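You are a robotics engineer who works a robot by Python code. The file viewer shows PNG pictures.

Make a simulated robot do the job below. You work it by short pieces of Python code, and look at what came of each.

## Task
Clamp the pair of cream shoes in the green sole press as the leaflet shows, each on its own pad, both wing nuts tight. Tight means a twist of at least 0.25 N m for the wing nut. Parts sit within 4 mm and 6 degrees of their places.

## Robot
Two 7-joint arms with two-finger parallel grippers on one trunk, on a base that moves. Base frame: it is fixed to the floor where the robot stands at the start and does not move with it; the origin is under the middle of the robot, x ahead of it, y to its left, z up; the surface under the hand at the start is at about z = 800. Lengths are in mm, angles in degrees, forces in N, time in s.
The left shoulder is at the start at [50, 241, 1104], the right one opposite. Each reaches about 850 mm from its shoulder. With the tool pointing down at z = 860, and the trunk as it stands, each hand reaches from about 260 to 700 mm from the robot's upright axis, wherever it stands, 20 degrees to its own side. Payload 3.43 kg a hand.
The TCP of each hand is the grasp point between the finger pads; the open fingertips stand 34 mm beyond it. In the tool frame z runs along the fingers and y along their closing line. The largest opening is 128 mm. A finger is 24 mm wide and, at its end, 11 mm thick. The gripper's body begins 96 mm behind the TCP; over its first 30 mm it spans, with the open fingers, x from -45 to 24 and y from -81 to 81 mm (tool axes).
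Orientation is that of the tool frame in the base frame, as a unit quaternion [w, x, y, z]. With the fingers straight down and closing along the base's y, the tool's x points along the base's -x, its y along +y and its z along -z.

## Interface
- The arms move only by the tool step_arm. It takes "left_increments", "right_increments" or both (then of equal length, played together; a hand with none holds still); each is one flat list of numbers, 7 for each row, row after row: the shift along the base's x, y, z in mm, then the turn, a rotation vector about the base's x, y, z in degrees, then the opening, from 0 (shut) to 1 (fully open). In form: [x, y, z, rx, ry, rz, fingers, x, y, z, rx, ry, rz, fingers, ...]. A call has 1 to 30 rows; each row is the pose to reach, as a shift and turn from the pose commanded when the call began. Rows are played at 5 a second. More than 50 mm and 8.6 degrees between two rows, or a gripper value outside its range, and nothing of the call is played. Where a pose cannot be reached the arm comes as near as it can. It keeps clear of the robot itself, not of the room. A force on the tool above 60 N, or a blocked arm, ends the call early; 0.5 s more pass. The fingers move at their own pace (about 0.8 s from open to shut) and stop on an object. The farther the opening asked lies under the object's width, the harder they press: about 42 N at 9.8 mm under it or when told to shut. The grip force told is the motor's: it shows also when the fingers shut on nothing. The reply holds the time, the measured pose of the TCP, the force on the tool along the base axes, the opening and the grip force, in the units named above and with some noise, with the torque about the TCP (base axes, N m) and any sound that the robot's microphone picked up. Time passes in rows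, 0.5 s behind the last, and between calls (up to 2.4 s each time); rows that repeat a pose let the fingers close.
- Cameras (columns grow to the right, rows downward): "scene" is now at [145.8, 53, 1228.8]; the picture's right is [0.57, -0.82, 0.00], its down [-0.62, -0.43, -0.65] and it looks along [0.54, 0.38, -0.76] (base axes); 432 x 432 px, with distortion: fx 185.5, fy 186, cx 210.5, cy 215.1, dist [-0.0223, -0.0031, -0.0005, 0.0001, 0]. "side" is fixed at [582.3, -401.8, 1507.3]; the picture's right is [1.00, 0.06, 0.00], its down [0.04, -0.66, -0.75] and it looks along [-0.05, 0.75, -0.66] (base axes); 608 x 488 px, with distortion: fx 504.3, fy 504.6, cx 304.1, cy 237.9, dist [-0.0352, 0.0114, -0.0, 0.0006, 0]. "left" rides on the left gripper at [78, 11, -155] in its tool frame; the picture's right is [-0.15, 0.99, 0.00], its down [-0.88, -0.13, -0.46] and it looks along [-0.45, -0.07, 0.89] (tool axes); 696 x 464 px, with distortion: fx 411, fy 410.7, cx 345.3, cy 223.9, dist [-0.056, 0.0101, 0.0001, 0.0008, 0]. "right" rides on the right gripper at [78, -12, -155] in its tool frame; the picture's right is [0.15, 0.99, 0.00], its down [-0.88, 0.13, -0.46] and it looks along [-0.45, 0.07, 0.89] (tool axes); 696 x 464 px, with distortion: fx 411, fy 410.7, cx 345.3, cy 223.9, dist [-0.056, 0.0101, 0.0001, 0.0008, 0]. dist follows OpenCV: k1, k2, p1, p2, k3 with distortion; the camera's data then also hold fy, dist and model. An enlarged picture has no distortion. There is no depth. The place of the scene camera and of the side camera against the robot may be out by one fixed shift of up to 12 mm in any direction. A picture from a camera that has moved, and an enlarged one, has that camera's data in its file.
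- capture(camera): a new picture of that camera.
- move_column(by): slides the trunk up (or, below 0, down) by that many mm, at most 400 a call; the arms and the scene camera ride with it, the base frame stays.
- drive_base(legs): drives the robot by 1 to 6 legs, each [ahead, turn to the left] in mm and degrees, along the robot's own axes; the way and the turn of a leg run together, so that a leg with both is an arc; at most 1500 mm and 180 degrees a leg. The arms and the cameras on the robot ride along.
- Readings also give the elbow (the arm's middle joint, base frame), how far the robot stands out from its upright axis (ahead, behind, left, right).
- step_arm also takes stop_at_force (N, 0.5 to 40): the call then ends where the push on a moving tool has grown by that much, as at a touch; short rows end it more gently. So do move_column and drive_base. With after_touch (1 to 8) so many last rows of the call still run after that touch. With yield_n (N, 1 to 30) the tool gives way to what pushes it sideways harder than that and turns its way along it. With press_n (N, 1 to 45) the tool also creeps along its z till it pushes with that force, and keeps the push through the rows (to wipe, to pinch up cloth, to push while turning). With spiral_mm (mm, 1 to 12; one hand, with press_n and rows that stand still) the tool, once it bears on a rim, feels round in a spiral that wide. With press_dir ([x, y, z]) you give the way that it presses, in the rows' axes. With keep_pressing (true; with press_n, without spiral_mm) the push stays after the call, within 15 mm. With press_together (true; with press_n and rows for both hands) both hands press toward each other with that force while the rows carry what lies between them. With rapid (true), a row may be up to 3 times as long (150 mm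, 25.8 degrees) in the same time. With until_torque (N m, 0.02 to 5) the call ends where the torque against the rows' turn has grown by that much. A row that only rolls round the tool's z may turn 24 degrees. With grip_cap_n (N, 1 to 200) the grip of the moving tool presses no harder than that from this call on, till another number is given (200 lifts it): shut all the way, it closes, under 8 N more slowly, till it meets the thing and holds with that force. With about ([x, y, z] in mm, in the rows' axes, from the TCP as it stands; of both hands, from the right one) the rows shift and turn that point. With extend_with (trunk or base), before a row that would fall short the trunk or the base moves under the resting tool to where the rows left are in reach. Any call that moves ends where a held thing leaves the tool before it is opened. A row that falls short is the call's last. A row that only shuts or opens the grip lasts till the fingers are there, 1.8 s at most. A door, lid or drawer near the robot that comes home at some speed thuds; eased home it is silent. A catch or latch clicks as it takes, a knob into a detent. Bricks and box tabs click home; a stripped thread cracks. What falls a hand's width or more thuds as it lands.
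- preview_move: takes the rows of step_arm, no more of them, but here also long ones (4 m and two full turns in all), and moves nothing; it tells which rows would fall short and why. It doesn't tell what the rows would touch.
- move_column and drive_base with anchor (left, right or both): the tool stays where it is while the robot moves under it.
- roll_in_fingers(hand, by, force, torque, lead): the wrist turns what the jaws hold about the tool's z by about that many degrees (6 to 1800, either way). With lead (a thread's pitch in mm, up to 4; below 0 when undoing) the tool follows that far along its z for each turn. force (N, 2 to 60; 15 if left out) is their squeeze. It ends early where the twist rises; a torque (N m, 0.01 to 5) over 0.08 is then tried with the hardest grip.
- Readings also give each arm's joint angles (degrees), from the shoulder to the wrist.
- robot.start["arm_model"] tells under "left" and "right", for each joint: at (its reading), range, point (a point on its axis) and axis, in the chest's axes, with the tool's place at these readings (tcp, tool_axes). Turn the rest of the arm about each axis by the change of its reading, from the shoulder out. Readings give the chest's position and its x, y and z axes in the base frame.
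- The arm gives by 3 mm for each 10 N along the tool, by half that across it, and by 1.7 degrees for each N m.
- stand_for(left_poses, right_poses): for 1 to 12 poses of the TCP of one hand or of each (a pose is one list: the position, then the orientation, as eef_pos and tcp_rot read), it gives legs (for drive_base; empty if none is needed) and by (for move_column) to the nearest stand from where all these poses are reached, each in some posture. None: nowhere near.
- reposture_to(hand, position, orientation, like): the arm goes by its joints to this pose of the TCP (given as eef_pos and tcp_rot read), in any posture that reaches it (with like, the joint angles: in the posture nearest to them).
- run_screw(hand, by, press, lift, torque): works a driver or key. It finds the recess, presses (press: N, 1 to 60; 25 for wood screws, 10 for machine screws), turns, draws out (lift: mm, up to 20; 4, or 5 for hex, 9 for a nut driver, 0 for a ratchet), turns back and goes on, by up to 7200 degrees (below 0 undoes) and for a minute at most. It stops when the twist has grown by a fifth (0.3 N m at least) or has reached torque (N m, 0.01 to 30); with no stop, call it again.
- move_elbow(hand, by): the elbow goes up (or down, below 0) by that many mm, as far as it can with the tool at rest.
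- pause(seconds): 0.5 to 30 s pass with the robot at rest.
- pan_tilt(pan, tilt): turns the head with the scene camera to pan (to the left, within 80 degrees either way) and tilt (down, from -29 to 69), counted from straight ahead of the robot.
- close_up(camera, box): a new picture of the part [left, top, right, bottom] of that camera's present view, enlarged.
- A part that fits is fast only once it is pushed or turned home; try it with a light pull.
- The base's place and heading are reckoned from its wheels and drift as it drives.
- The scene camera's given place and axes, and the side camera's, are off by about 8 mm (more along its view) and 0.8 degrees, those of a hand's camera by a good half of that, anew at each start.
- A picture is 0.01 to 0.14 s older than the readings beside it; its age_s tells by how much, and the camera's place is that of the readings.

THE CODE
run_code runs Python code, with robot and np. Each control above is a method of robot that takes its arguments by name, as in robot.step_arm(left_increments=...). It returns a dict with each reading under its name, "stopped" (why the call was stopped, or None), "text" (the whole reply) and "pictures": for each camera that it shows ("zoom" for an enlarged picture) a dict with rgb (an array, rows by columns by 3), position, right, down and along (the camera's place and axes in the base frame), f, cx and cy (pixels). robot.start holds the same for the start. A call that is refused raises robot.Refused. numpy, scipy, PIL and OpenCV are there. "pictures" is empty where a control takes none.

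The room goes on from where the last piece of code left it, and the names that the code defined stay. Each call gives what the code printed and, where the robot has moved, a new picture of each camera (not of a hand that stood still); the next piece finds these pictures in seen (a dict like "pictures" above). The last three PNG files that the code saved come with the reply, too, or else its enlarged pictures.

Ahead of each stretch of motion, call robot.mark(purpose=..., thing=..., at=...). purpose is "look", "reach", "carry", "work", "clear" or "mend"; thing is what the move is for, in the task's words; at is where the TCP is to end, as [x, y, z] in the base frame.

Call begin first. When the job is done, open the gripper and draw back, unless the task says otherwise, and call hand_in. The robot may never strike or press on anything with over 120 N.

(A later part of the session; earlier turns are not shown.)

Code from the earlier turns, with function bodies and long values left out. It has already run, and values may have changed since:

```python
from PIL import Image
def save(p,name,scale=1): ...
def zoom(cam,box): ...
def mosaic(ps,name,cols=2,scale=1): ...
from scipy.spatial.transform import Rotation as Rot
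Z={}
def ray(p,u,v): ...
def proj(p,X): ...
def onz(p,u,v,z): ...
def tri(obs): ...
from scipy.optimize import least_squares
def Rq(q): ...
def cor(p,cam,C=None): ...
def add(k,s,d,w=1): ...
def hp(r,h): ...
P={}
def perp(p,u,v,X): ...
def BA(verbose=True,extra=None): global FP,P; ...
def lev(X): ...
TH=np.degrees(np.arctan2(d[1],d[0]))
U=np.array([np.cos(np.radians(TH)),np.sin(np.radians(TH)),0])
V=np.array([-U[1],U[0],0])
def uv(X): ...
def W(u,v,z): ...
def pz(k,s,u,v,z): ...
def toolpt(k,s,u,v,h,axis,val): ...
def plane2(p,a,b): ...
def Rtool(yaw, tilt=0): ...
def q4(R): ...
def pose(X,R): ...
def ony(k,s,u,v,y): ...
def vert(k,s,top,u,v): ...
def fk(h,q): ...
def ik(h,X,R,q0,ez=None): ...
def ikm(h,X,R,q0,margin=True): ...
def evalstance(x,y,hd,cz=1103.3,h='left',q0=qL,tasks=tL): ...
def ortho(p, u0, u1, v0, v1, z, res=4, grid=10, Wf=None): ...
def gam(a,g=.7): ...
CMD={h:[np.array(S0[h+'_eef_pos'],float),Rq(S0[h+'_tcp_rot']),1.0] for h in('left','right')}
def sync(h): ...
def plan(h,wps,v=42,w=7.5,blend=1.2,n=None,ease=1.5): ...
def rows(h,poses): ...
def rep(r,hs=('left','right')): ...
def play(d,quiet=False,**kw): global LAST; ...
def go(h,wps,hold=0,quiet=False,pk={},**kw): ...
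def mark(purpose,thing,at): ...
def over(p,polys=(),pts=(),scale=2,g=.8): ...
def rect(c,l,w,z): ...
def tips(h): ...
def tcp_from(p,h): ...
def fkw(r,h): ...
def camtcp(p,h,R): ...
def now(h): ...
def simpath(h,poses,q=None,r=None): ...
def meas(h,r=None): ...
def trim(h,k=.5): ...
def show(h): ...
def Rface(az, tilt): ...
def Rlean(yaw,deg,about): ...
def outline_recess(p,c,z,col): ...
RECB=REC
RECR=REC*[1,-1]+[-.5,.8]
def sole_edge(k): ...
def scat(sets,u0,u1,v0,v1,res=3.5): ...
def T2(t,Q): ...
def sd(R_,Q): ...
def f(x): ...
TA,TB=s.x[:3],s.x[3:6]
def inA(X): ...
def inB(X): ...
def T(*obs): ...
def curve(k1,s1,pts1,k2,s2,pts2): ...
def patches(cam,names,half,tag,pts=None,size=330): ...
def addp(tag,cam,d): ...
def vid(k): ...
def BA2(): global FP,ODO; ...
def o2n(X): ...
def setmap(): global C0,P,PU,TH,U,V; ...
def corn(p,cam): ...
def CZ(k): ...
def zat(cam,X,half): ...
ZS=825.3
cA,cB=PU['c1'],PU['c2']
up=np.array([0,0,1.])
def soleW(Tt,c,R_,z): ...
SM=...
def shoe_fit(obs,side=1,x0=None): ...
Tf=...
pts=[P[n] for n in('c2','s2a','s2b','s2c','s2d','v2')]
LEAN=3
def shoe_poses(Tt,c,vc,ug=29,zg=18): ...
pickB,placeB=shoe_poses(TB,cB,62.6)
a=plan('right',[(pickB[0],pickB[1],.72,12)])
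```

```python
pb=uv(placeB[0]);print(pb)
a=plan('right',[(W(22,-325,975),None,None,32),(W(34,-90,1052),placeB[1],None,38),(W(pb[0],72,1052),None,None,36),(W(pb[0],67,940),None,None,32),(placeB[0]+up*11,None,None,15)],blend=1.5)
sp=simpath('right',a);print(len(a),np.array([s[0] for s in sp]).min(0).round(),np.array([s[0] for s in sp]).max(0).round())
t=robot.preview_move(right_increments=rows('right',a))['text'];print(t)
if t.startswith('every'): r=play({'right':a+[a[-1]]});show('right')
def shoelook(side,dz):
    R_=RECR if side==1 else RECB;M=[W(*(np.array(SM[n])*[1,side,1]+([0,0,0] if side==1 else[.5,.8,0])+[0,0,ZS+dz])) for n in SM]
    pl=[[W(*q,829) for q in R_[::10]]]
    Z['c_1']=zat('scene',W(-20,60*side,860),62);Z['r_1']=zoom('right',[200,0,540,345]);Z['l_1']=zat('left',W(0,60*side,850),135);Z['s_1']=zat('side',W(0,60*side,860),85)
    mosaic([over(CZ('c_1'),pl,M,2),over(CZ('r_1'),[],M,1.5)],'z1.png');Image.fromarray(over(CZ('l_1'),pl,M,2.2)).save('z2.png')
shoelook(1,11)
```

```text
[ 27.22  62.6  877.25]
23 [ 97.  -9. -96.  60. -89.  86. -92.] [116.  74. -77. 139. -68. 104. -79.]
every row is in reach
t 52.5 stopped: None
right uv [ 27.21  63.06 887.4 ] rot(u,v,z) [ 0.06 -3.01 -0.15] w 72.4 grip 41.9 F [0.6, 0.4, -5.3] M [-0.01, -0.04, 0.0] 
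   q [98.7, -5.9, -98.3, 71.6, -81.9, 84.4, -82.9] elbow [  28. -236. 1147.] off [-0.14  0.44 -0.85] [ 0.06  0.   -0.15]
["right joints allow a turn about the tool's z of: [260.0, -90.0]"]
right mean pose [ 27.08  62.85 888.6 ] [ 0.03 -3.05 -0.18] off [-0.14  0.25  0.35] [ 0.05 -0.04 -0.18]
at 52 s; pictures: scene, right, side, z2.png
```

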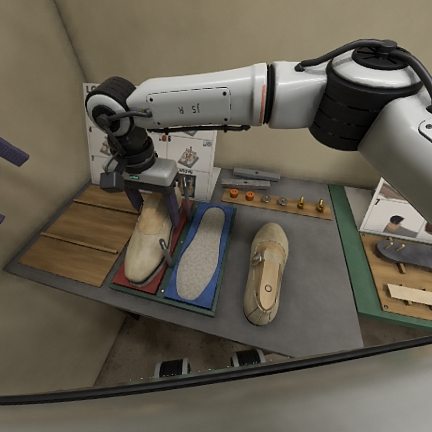

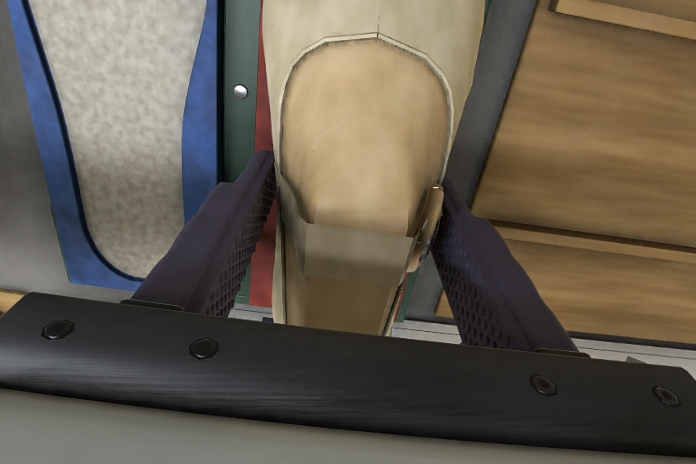

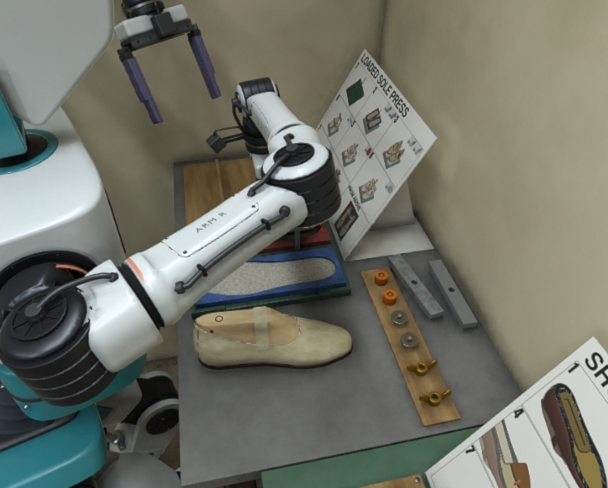

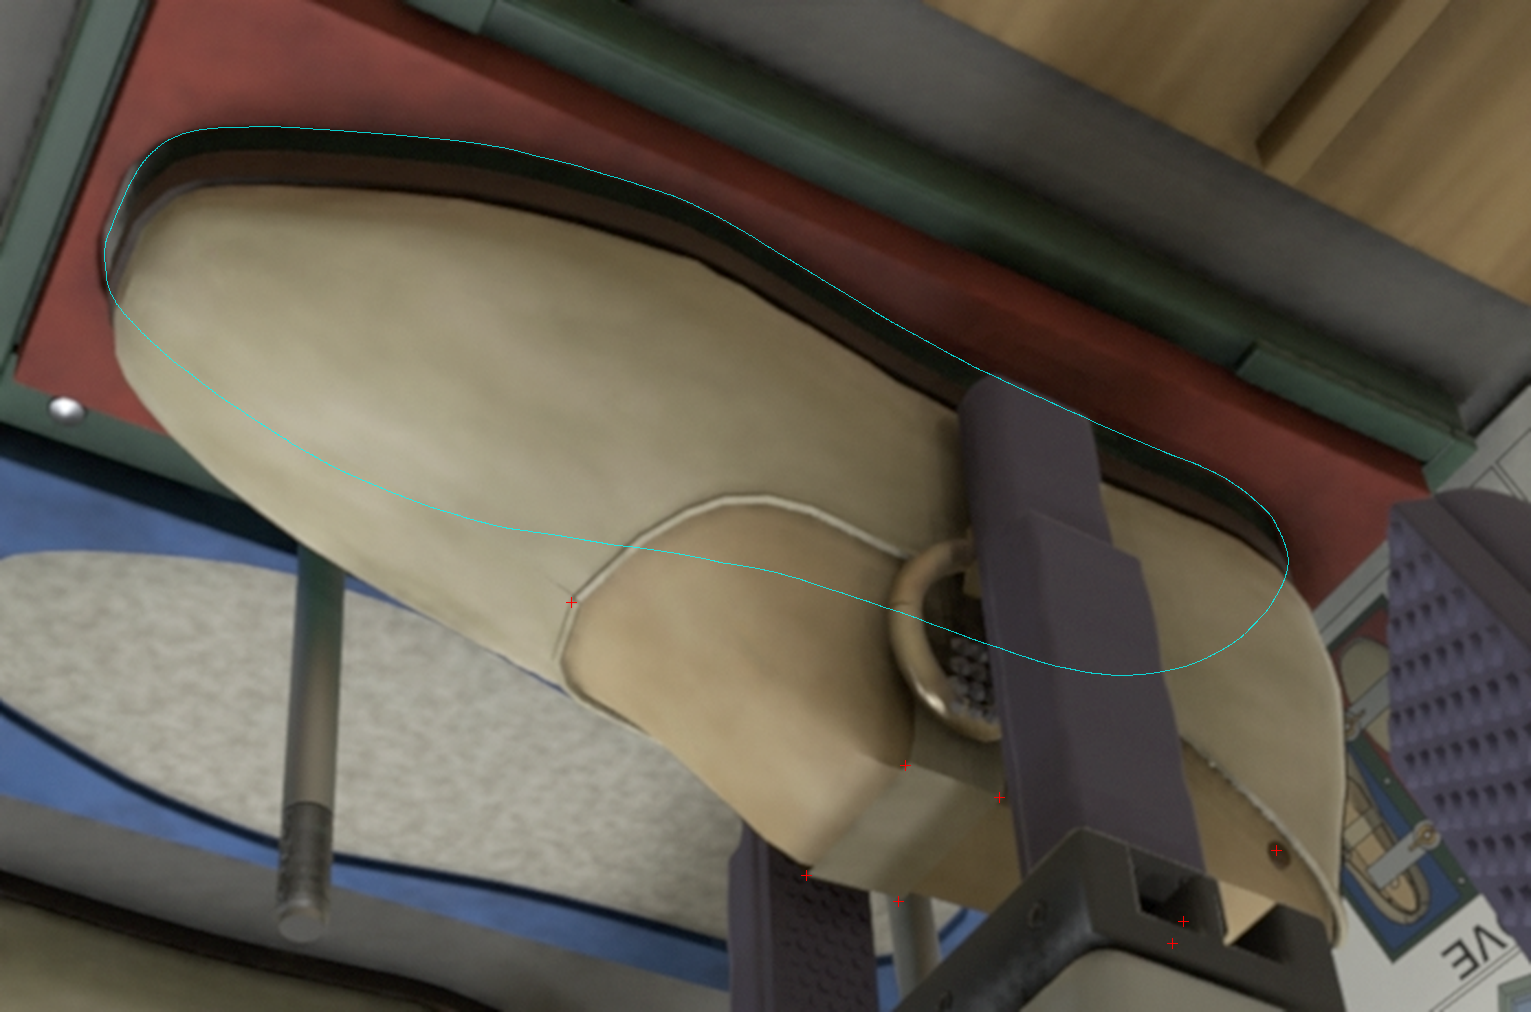

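View /workdir/runs/start0/z1.png

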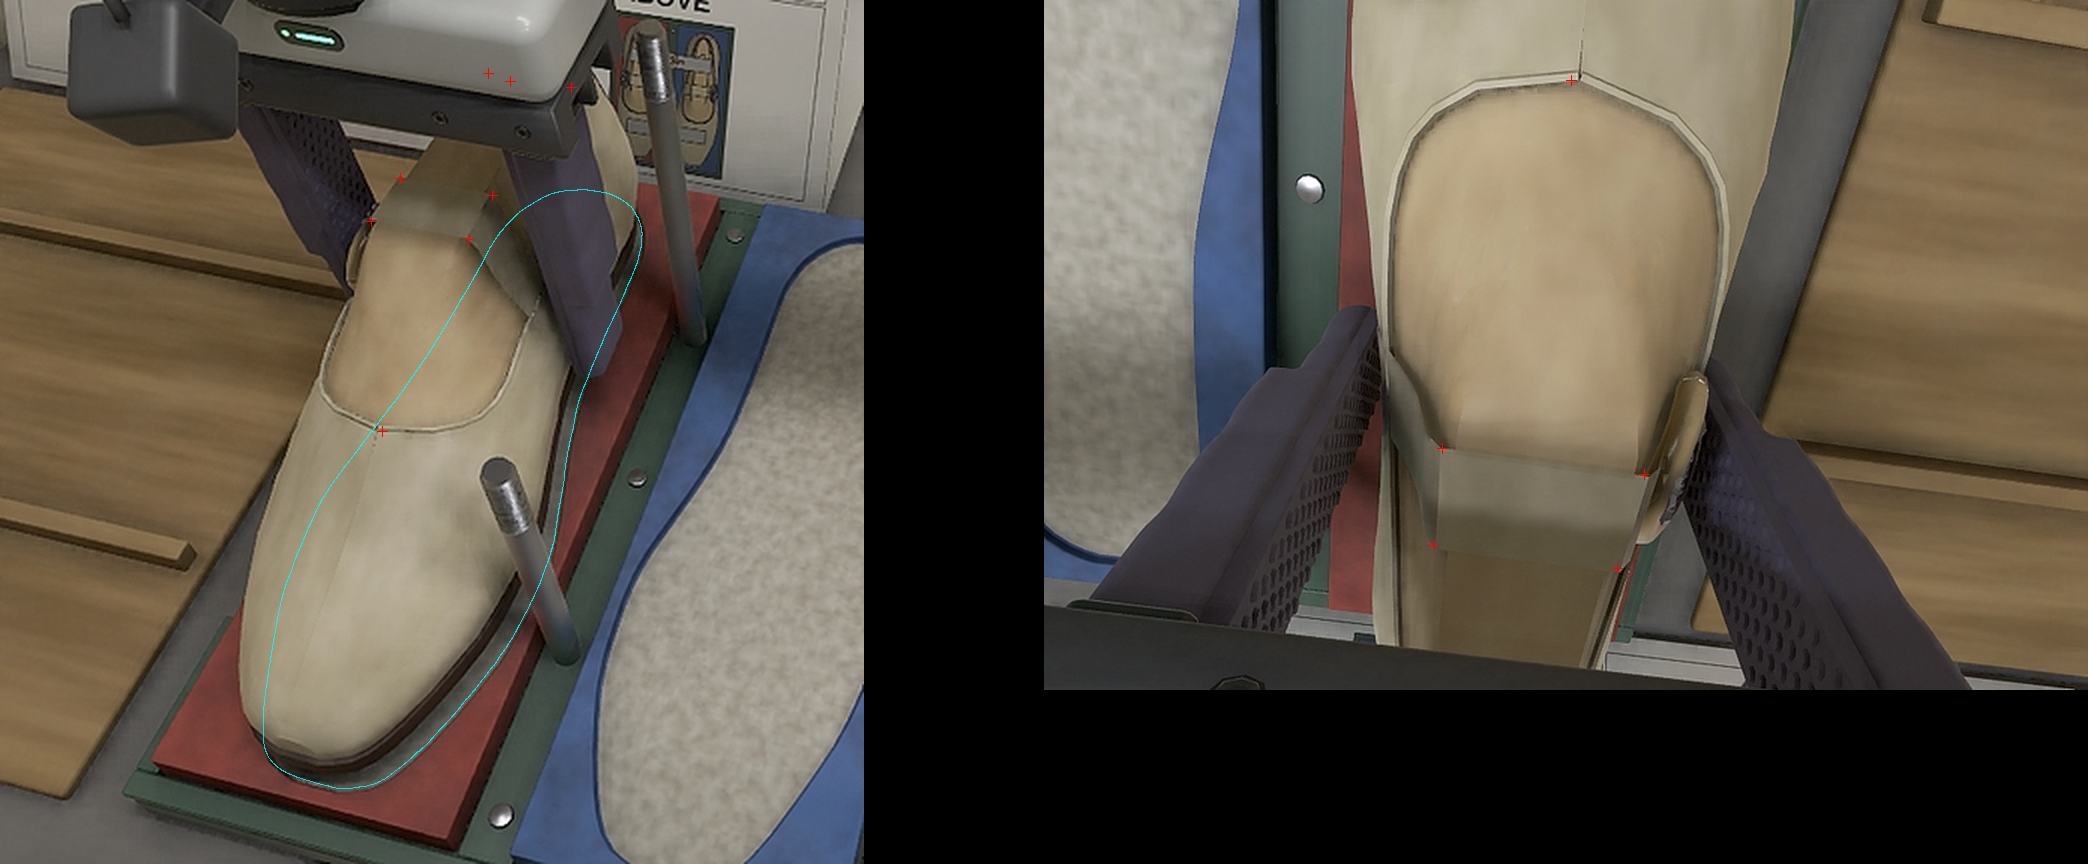

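```python
def shoe_fit(obs,edge=(),side=1,x0=None):
    M=lambda n:np.array(SM[n])*[1,side,1]+([0,0,0] if side==1 else[.5,.8,0]);R_=RECR if side==1 else RECB
    O=[(CZ(k),(u+.5)/s-.5,(v+.5)/s-.5,M(n)) for k,s,n,u,v in obs];c=np.array([0,60.*side,0])
    Er=[ray(CZ(k),(u+.5)/s-.5,(v+.5)/s-.5) for k,s,pts in edge for u,v in pts];Er=[(uv(o),np.array([d@U,d@V,d[2]])) for o,d in Er]
    Tf=lambda x,Q:Rot.from_rotvec(x[3:],degrees=True).apply(np.array(Q)-c)+c+x[:3]
    def f(x):
        r=[perp(p,u,v,W(*Tf(x,m))) for p,u,v,m in O];Ri=Rot.from_rotvec(x[3:],degrees=True).inv()
        if Er:
            Q=[]
            for o,d in Er:
                o=Ri.apply(o-c-x[:3])+c;d=Ri.apply(d);Q.append((o-d*o[2]/d[2])[:2])
            r.append(sd(R_,np.array(Q))-1.07)
        return np.concatenate(r)
    s=least_squares(f,x0 if x0 is not None else np.r_[0,0,835.,0,0,0],loss='soft_l1',f_scale=.7,diff_step=None)
    print('shift',s.x[:3],'rot(u,v,z)',s.x[3:],'res',np.round(s.fun,1));print('toe',Tf(s.x,[-131,55*side,0])-[-131,55*side,0],'heel',Tf(s.x,[128,62*side,0])-[128,62*side,0]);return s.x,(lambda Q:Tf(s.x,Q))
x,Tf=shoe_fit([('c_1',2,'v',377,429),('c_1',2,'fo',372,220),('c_1',2,'fi',468,238),('c_1',2,'ri',492,196),
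 ('r_1',1.5,'v',1581-1044,77),('r_1',1.5,'fi',1442-1044,449),('r_1',1.5,'fo',1650-1044,476),('r_1',1.5,'ri',1436-1044,548),('r_1',1.5,'ro',1622-1044,570),
 ('l_1',2.2,'v',573,598),('l_1',2.2,'ho',1279,855),('l_1',2.2,'fi',808,869),('l_1',2.2,'fo',905,767)],
 [('l_1',2.2,[(240,149),(400,160),(540,183),(690,227),(800,297),(930,372),(1150,464),(1230,507)]),('c_1',2,[(275,765),(320,772),(360,760),(420,715),(480,650),(550,510),(565,400)])])
Image.fromarray(over(CZ('l_1'),[[W(*Tf([*q,0])) for q in RECR[::10]]],[],2.2,.5)[:620]).save('z1.png')
```

```text
shift [ -1.13   1.33 837.13] rot(u,v,z) [ 0.46  0.69 -0.78] res [ 0.2 -0.   0.6  0.4  0.4 -0.1  0.1  0.3 -0.  -0.4 -0.4 -0.1  0.5 -0.5  0.2  0.4  0.5 -0.3  0.1 -0.7  0.8  0.6  0.1 -1.3 -0.7 -0.2 -0.2  0.2  0.4  0.   1.3
  0.9 -1.5  0.2 -0.7  1.1  2.6  1.   0.  -2.2  0.5]
toe [ -1.18   3.11 838.68] heel [ -1.13  -0.4  835.6 ]
at 52 s; pictures: z1.png
```

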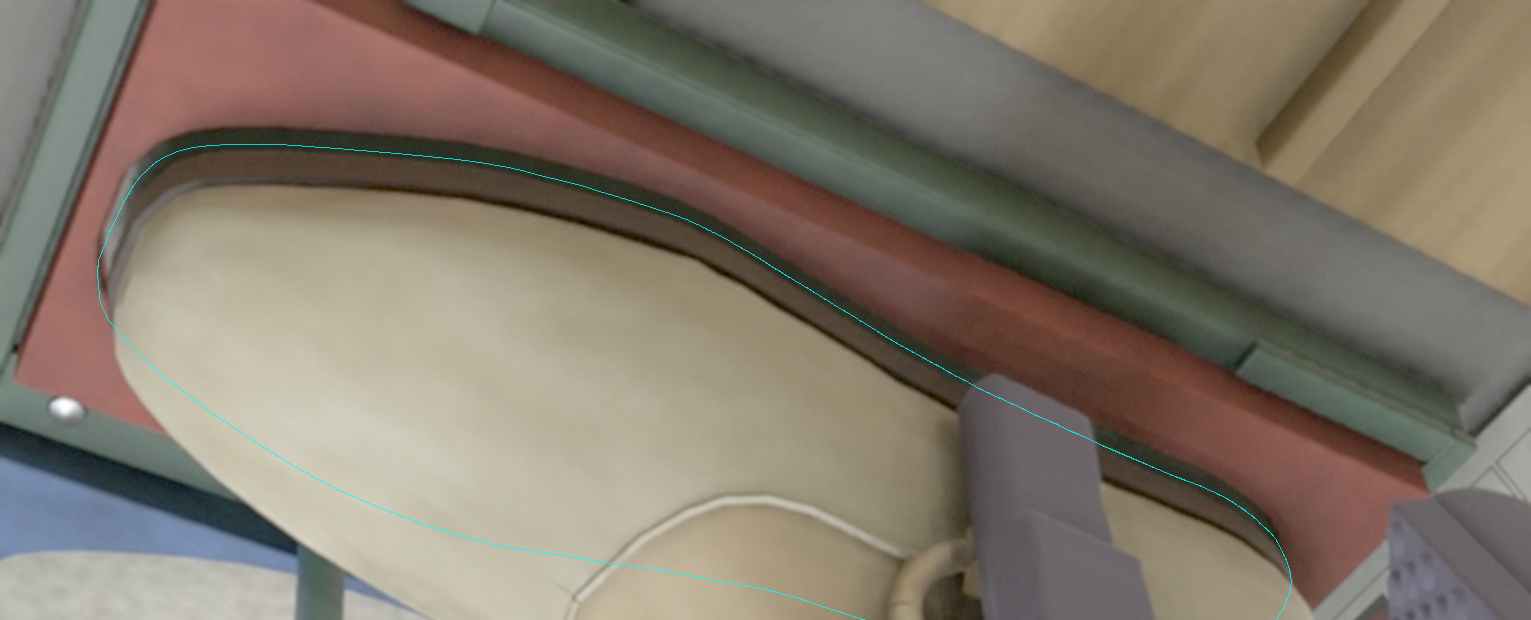

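```python
def corrected(h,piv,shift,rot):
    dR=Rot.from_rotvec(U*rot[0]+V*rot[1]+up*rot[2],degrees=True);pv=W(*piv)
    return pv+dR.apply(CMD[h][0]-pv)+U*shift[0]+V*shift[1]+up*shift[2],dR*CMD[h][1]
X,R=corrected('right',(0,60,837),(.7,-1.3,0),(-.3,-.5,.75))
r=go('right',[(X-up*3,R,None,2.5),(X-up*15.5,None,None,3)],stop_at_force=7)
show('right')
def shoelook(side,dz):
    R_=RECR if side==1 else RECB;M=[W(*(np.array(SM[n])*[1,side,1]+([0,0,0] if side==1 else[.5,.8,0])+[0,0,ZS+dz])) for n in SM]
    pl=[[W(*q,829) for q in R_[::10]]]
    Z['c_1']=zat('scene',W(-20,60*side,860),62);Z['r_1']=zoom('right',[200,0,540,345]);Z['l_1']=zat('left',W(0,60*side,850),135);Z['s_1']=zat('side',W(0,60*side,860),85)
    mosaic([over(CZ('c_1'),pl,M,2),over(CZ('r_1'),[],M,1.4)],'z1.png');Image.fromarray(over(CZ('l_1'),pl,M,2,.6)).save('z2.png')
shoelook(1,0)
```

```text
t 54.3 stopped: stopped in row 6 (right hand): the force on the tool changed by as much as was asked; the commanded pose now lies on the row's line, as far along as the tool got
right uv [ 28.33  61.09 877.7 ] rot(u,v,z) [-0.39 -3.76  0.78] w 72.4 grip 42.0 F [-0.5, -2.1, -2.4] M [0.0, -0.1, -0.03] 
   q [98.2, -6.1, -99.1, 71.7, -82.7, 84.0, -83.4] elbow [  29. -236. 1145.] off [ 0.27 -0.56 -1.23] [-0.02 -0.11  0.06]
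["right joints allow a turn about the tool's z of: [260.0, -80.0]", "stopped in row 6 (right hand): the force on the tool changed by as much as was asked; the commanded pose now lies on the row's line, as far along as the tool got"]
right mean pose [ 28.22  61.71 878.93] [-0.34 -3.66  0.71] off [0. 0. 0.] [0. 0. 0.]
at 54 s; pictures: scene, right, side, z1.png, z2.png
```

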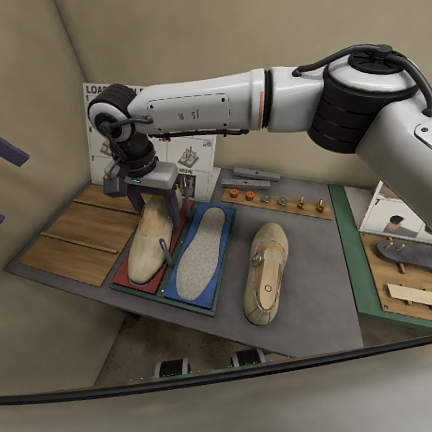

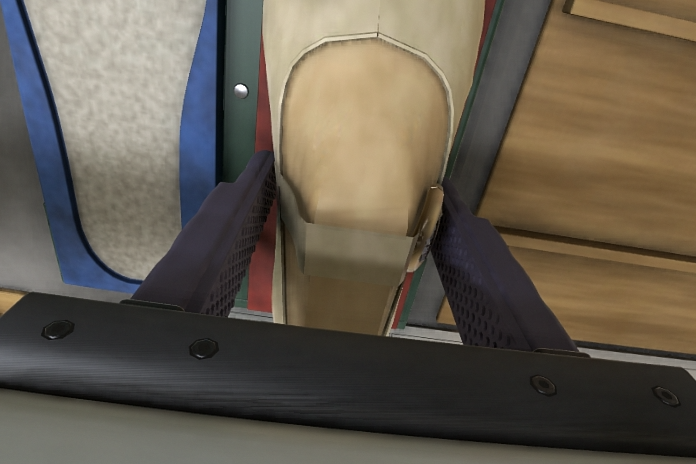

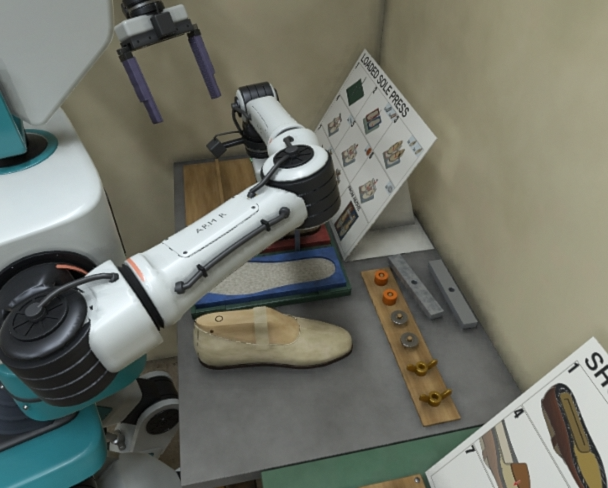

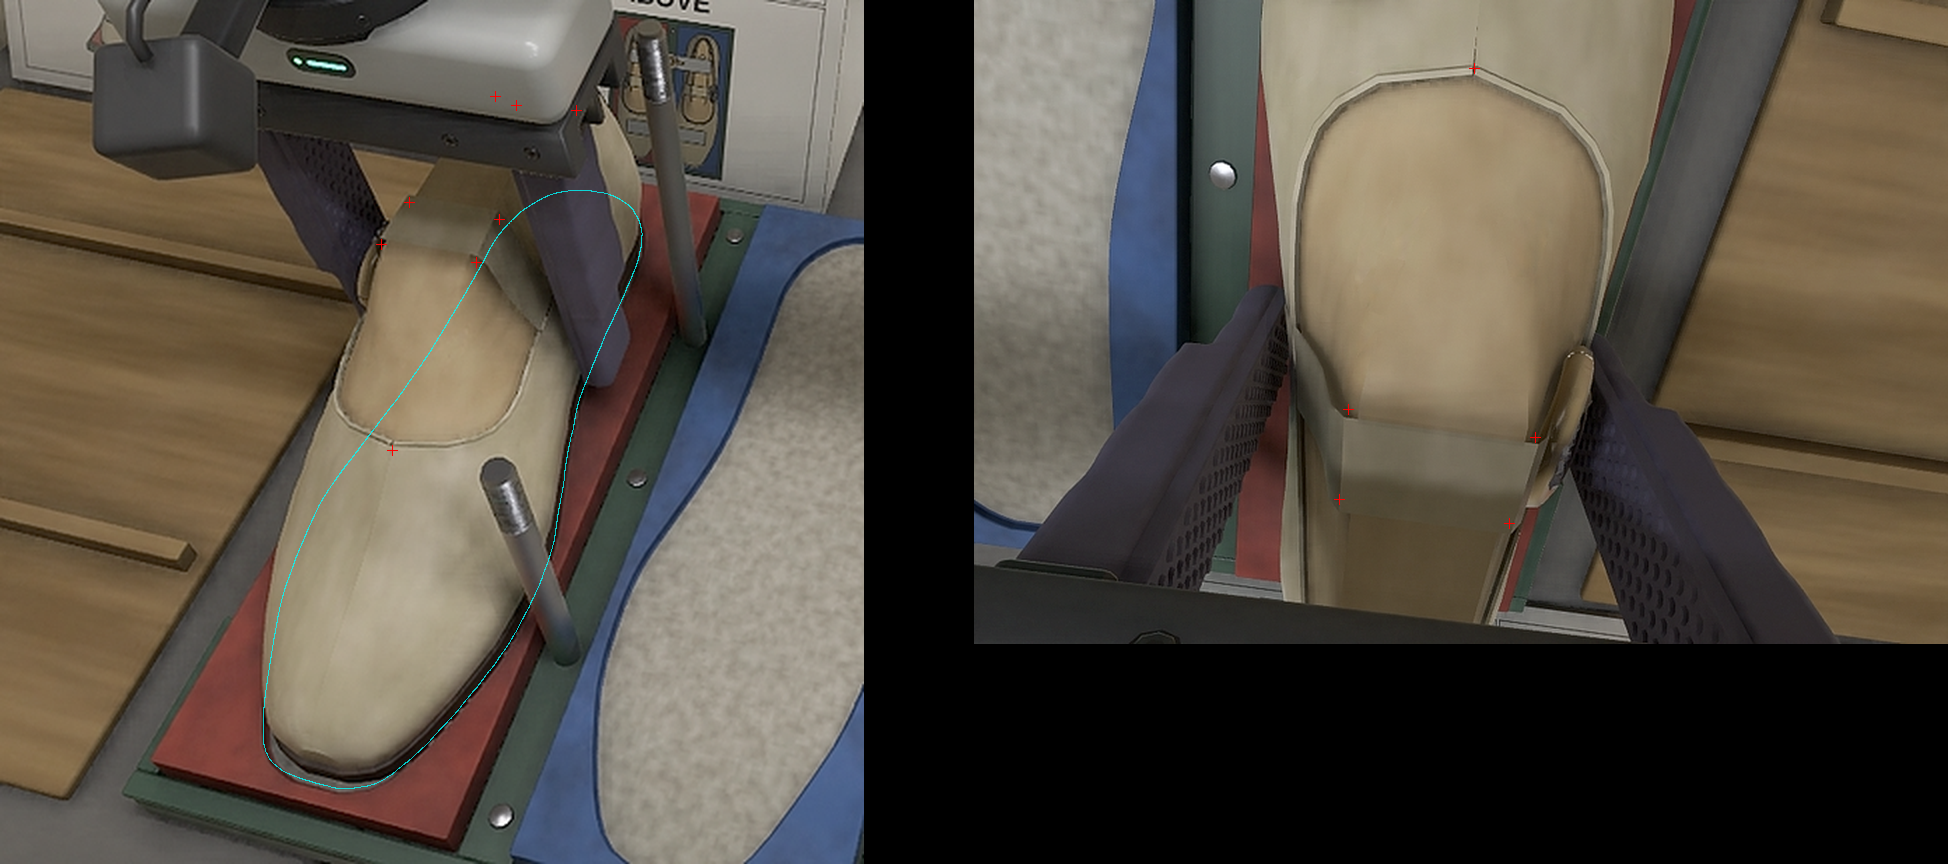

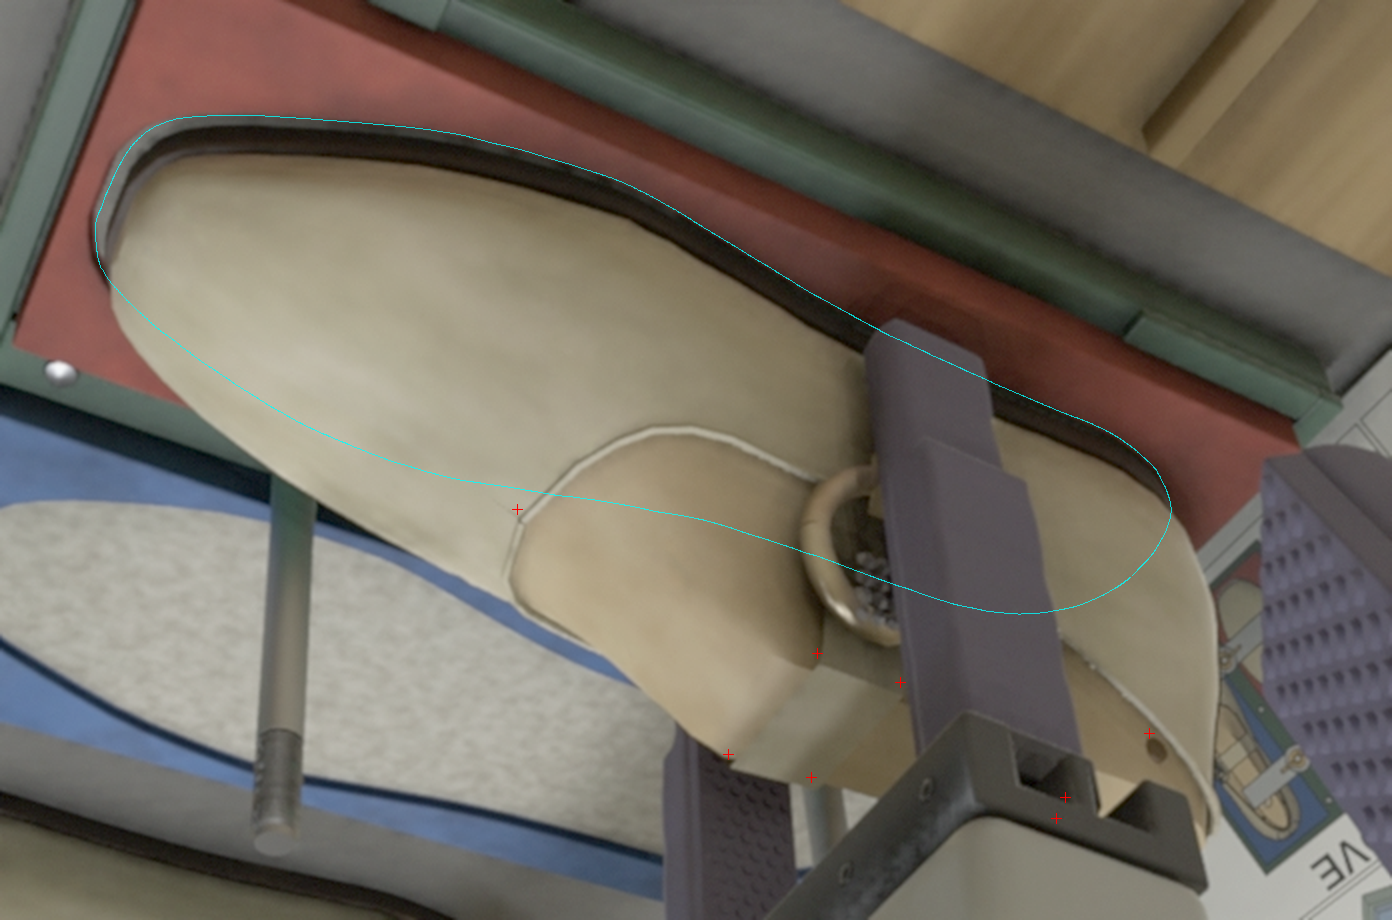

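```python
x,Tf=shoe_fit([('c_1',2,'v',392,444),('c_1',2,'fo',382,238),('c_1',2,'fi',477,254),('c_1',2,'ri',501,211),('c_1',2,'ro',411,196),
 ('r_1',1.4,'v',1476-974,71),('r_1',1.4,'fi',1346-974,419),('r_1',1.4,'fo',1539-974,444),
 ('l_1',2,'v',520,522),('l_1',2,'ho',1157,751),('l_1',2,'fi',731,766),('l_1',2,'fo',819,667)],
 [('l_1',2,[(218,125),(360,133),(490,152),(630,192)]),('c_1',2,[(290,760),(335,779),(370,776),(420,740),(480,675),(520,615)])])
Z['c_2']=zat('scene',W(-95,55,830),30);Z['c_3']=zat('scene',W(70,35,830),25);Z['l_2']=zat('left',W(-100,75,830),58);Z['l_3']=zat('left',W(95,90,830),58);Z['s_2']=zat('side',W(90,35,830),45)
mosaic([gam(Z[k]['rgb'],.55) for k in('c_2','c_3')],'z1.png',scale=2);mosaic([gam(Z[k]['rgb'],.5) for k in('l_2','l_3','s_2')],'z2.png',scale=1.3)
```

```text
shift [  0.94  -0.35 828.74] rot(u,v,z) [ 0.07 -0.1  -0.12] res [ 0.2  0.3  0.3  0.6  0.1 -0.1  0.3  0.1  0.6  0.8  0.5 -0.7  0.4 -0.7  0.8 -1.3 -0.3 -0.3  0.5  0.3 -0.2 -0.7 -0.5 -0.5  0.7  0.9  0.8  0.2  1.6  0.6  1.4
  1.6  0.9  0.8]
toe [  0.93  -0.08 828.49] heel [  0.94  -0.63 828.97]
at 54 s; pictures: z1.png, z2.png
```

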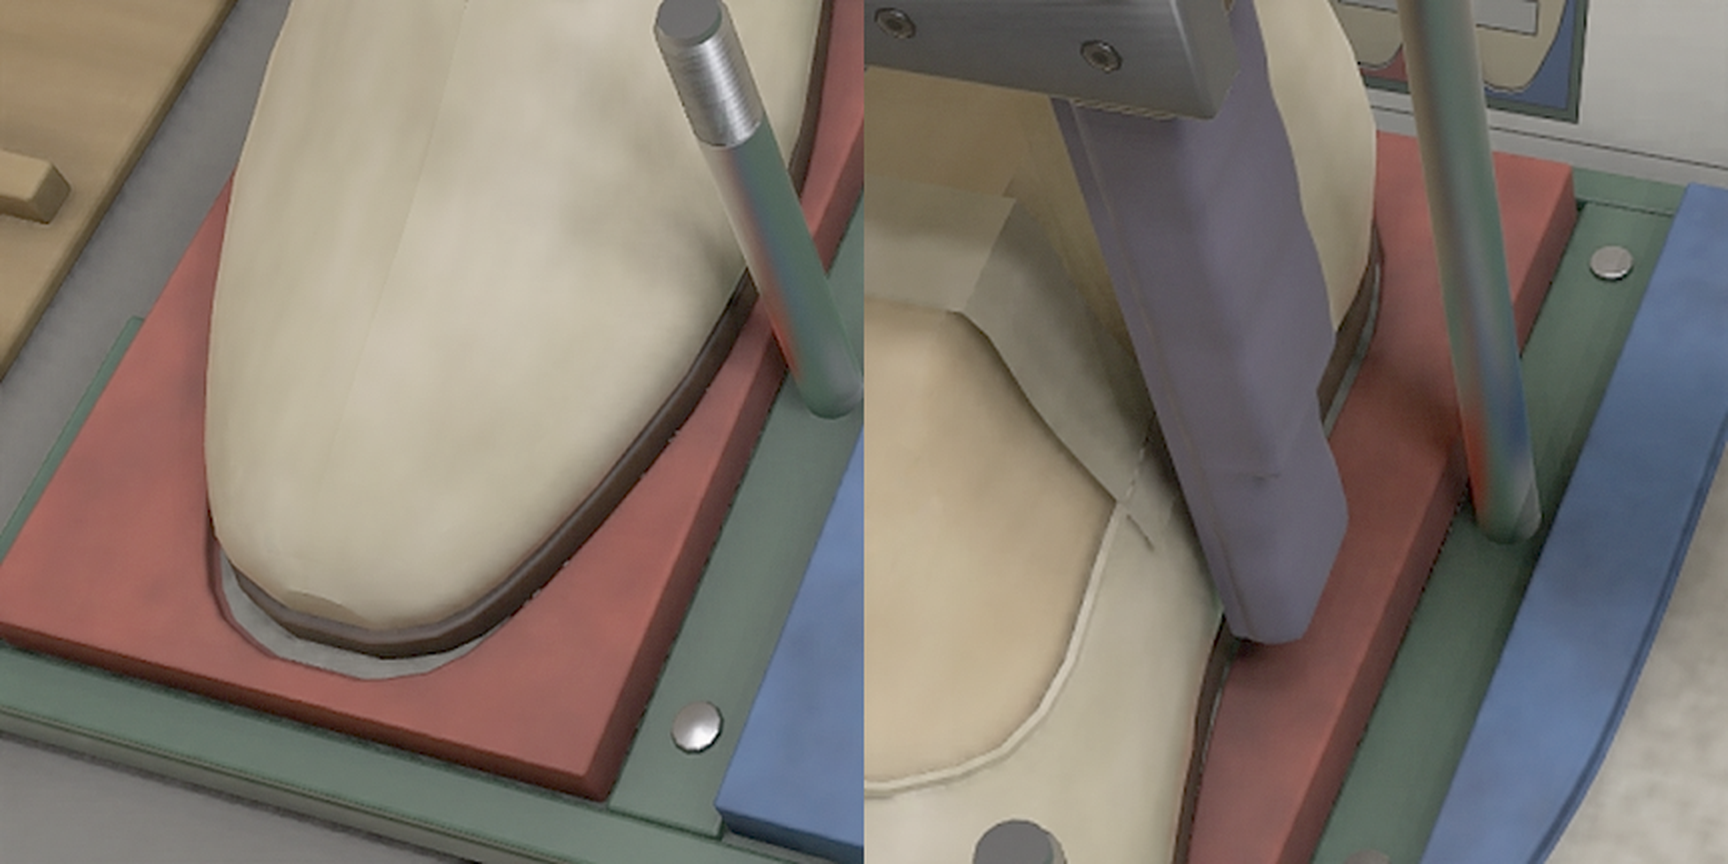

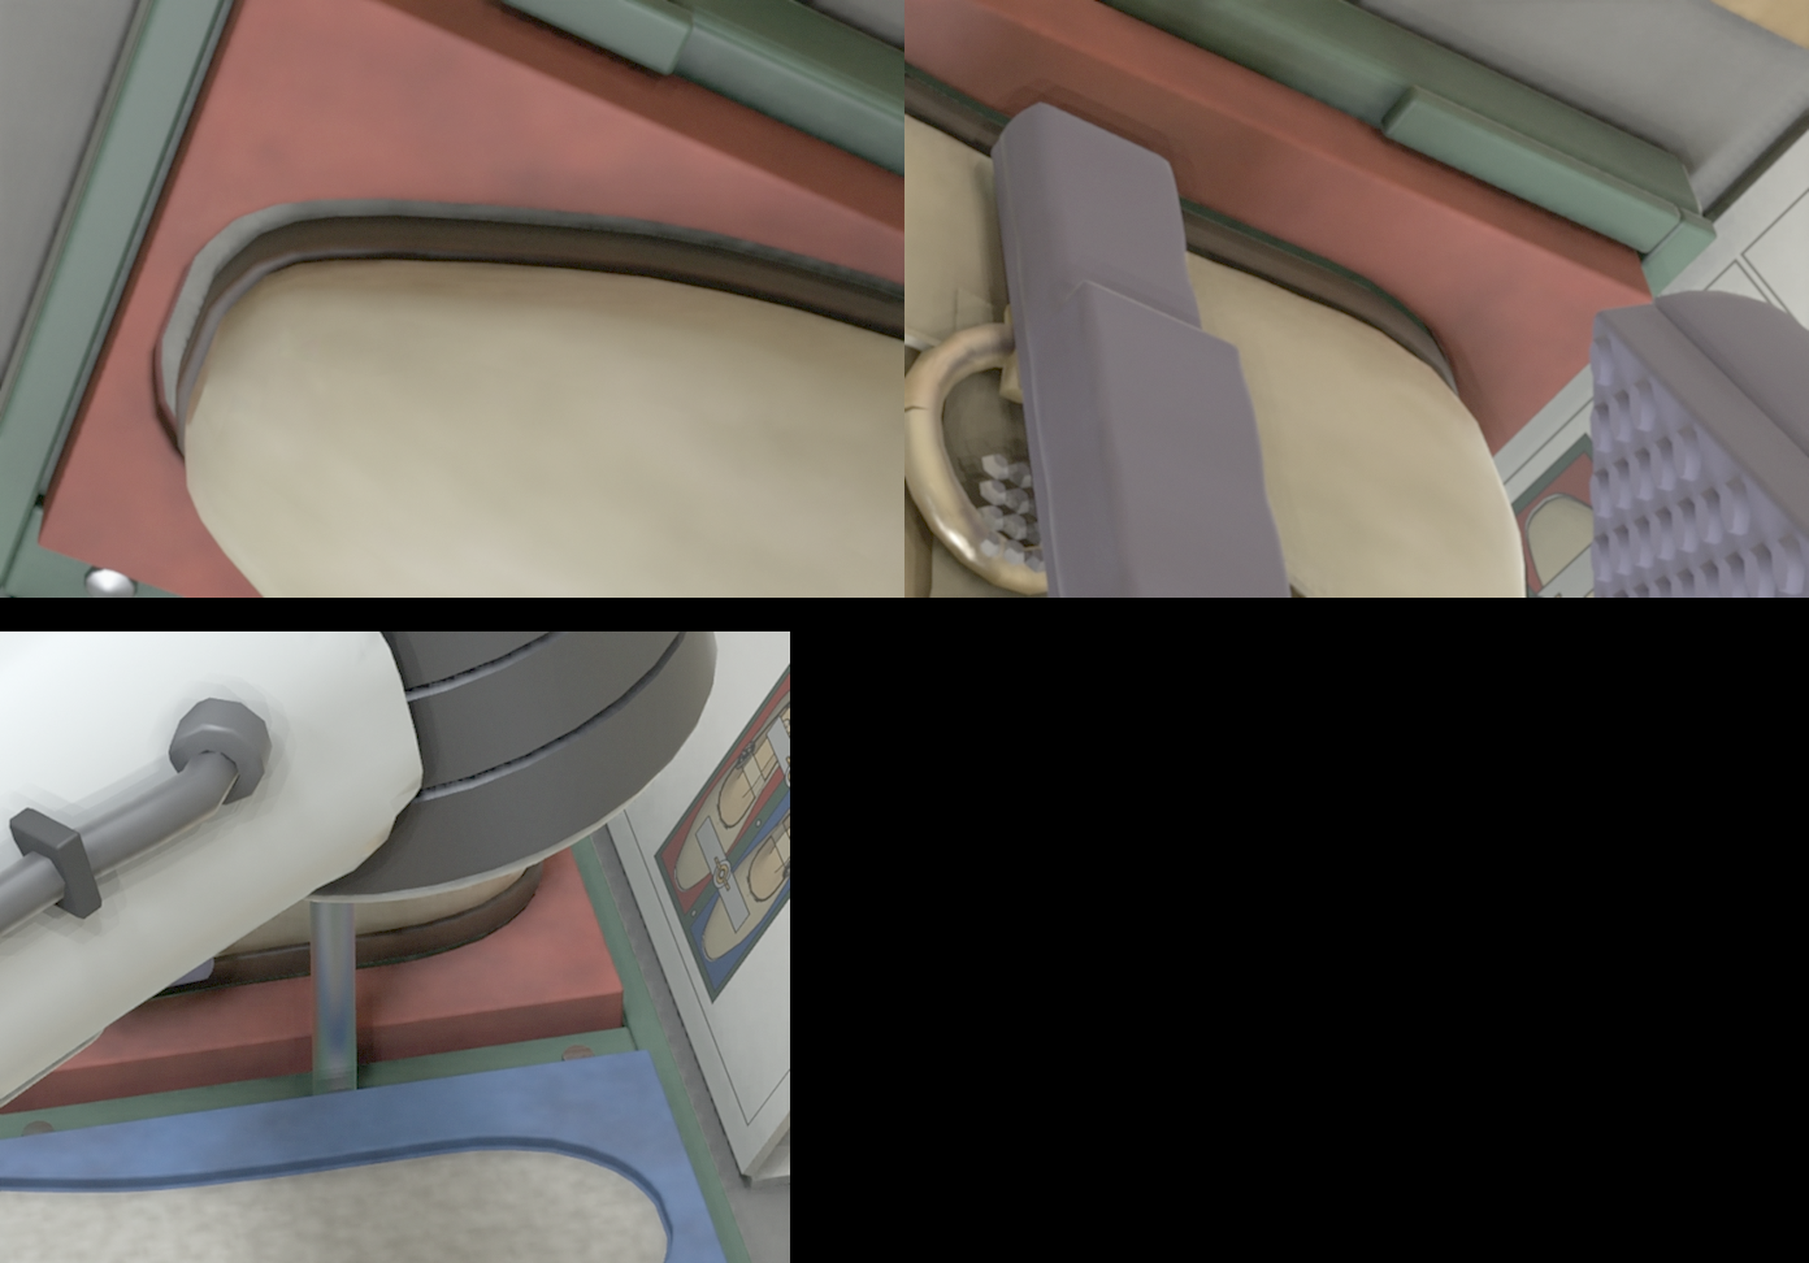

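```python
X,R=corrected('right',(0,60,829),(-1.6,1.0,0),(0,0,-.12))
r=go('right',[(X+up*.6,R,None,1.2)],quiet=True)
r=go('right',[(X-up*6.5,R,None,2)],stop_at_force=8)
show('right');shoelook(1,0)
```

```text
t 56.5 stopped: stopped in row 4 (right hand): the force on the tool changed by as much as was asked; the commanded pose now lies on the row's line, as far along as the tool got
right uv [ 26.86  62.95 879.3 ] rot(u,v,z) [-0.36 -3.53  0.89] w 72.4 grip 42.0 F [-0.3, 0.0, -4.7] M [0.03, -0.08, -0.01] 
   q [98.1, -6.3, -99.0, 71.6, -82.7, 84.1, -83.3] elbow [  31. -236. 1146.] off [ 0.14  0.4  -0.27] [-0.   -0.05  0.1 ]
["right joints allow a turn about the tool's z of: [260.0, -90.0]", "stopped in row 4 (right hand): the force on the tool changed by as much as was asked; the commanded pose now lies on the row's line, as far along as the tool got"]
right mean pose [ 26.63  62.59 879.57] [-0.35 -3.48  0.79] off [0. 0. 0.] [0. 0. 0.]
at 56 s; pictures: scene, side, z1.png, z2.png
```

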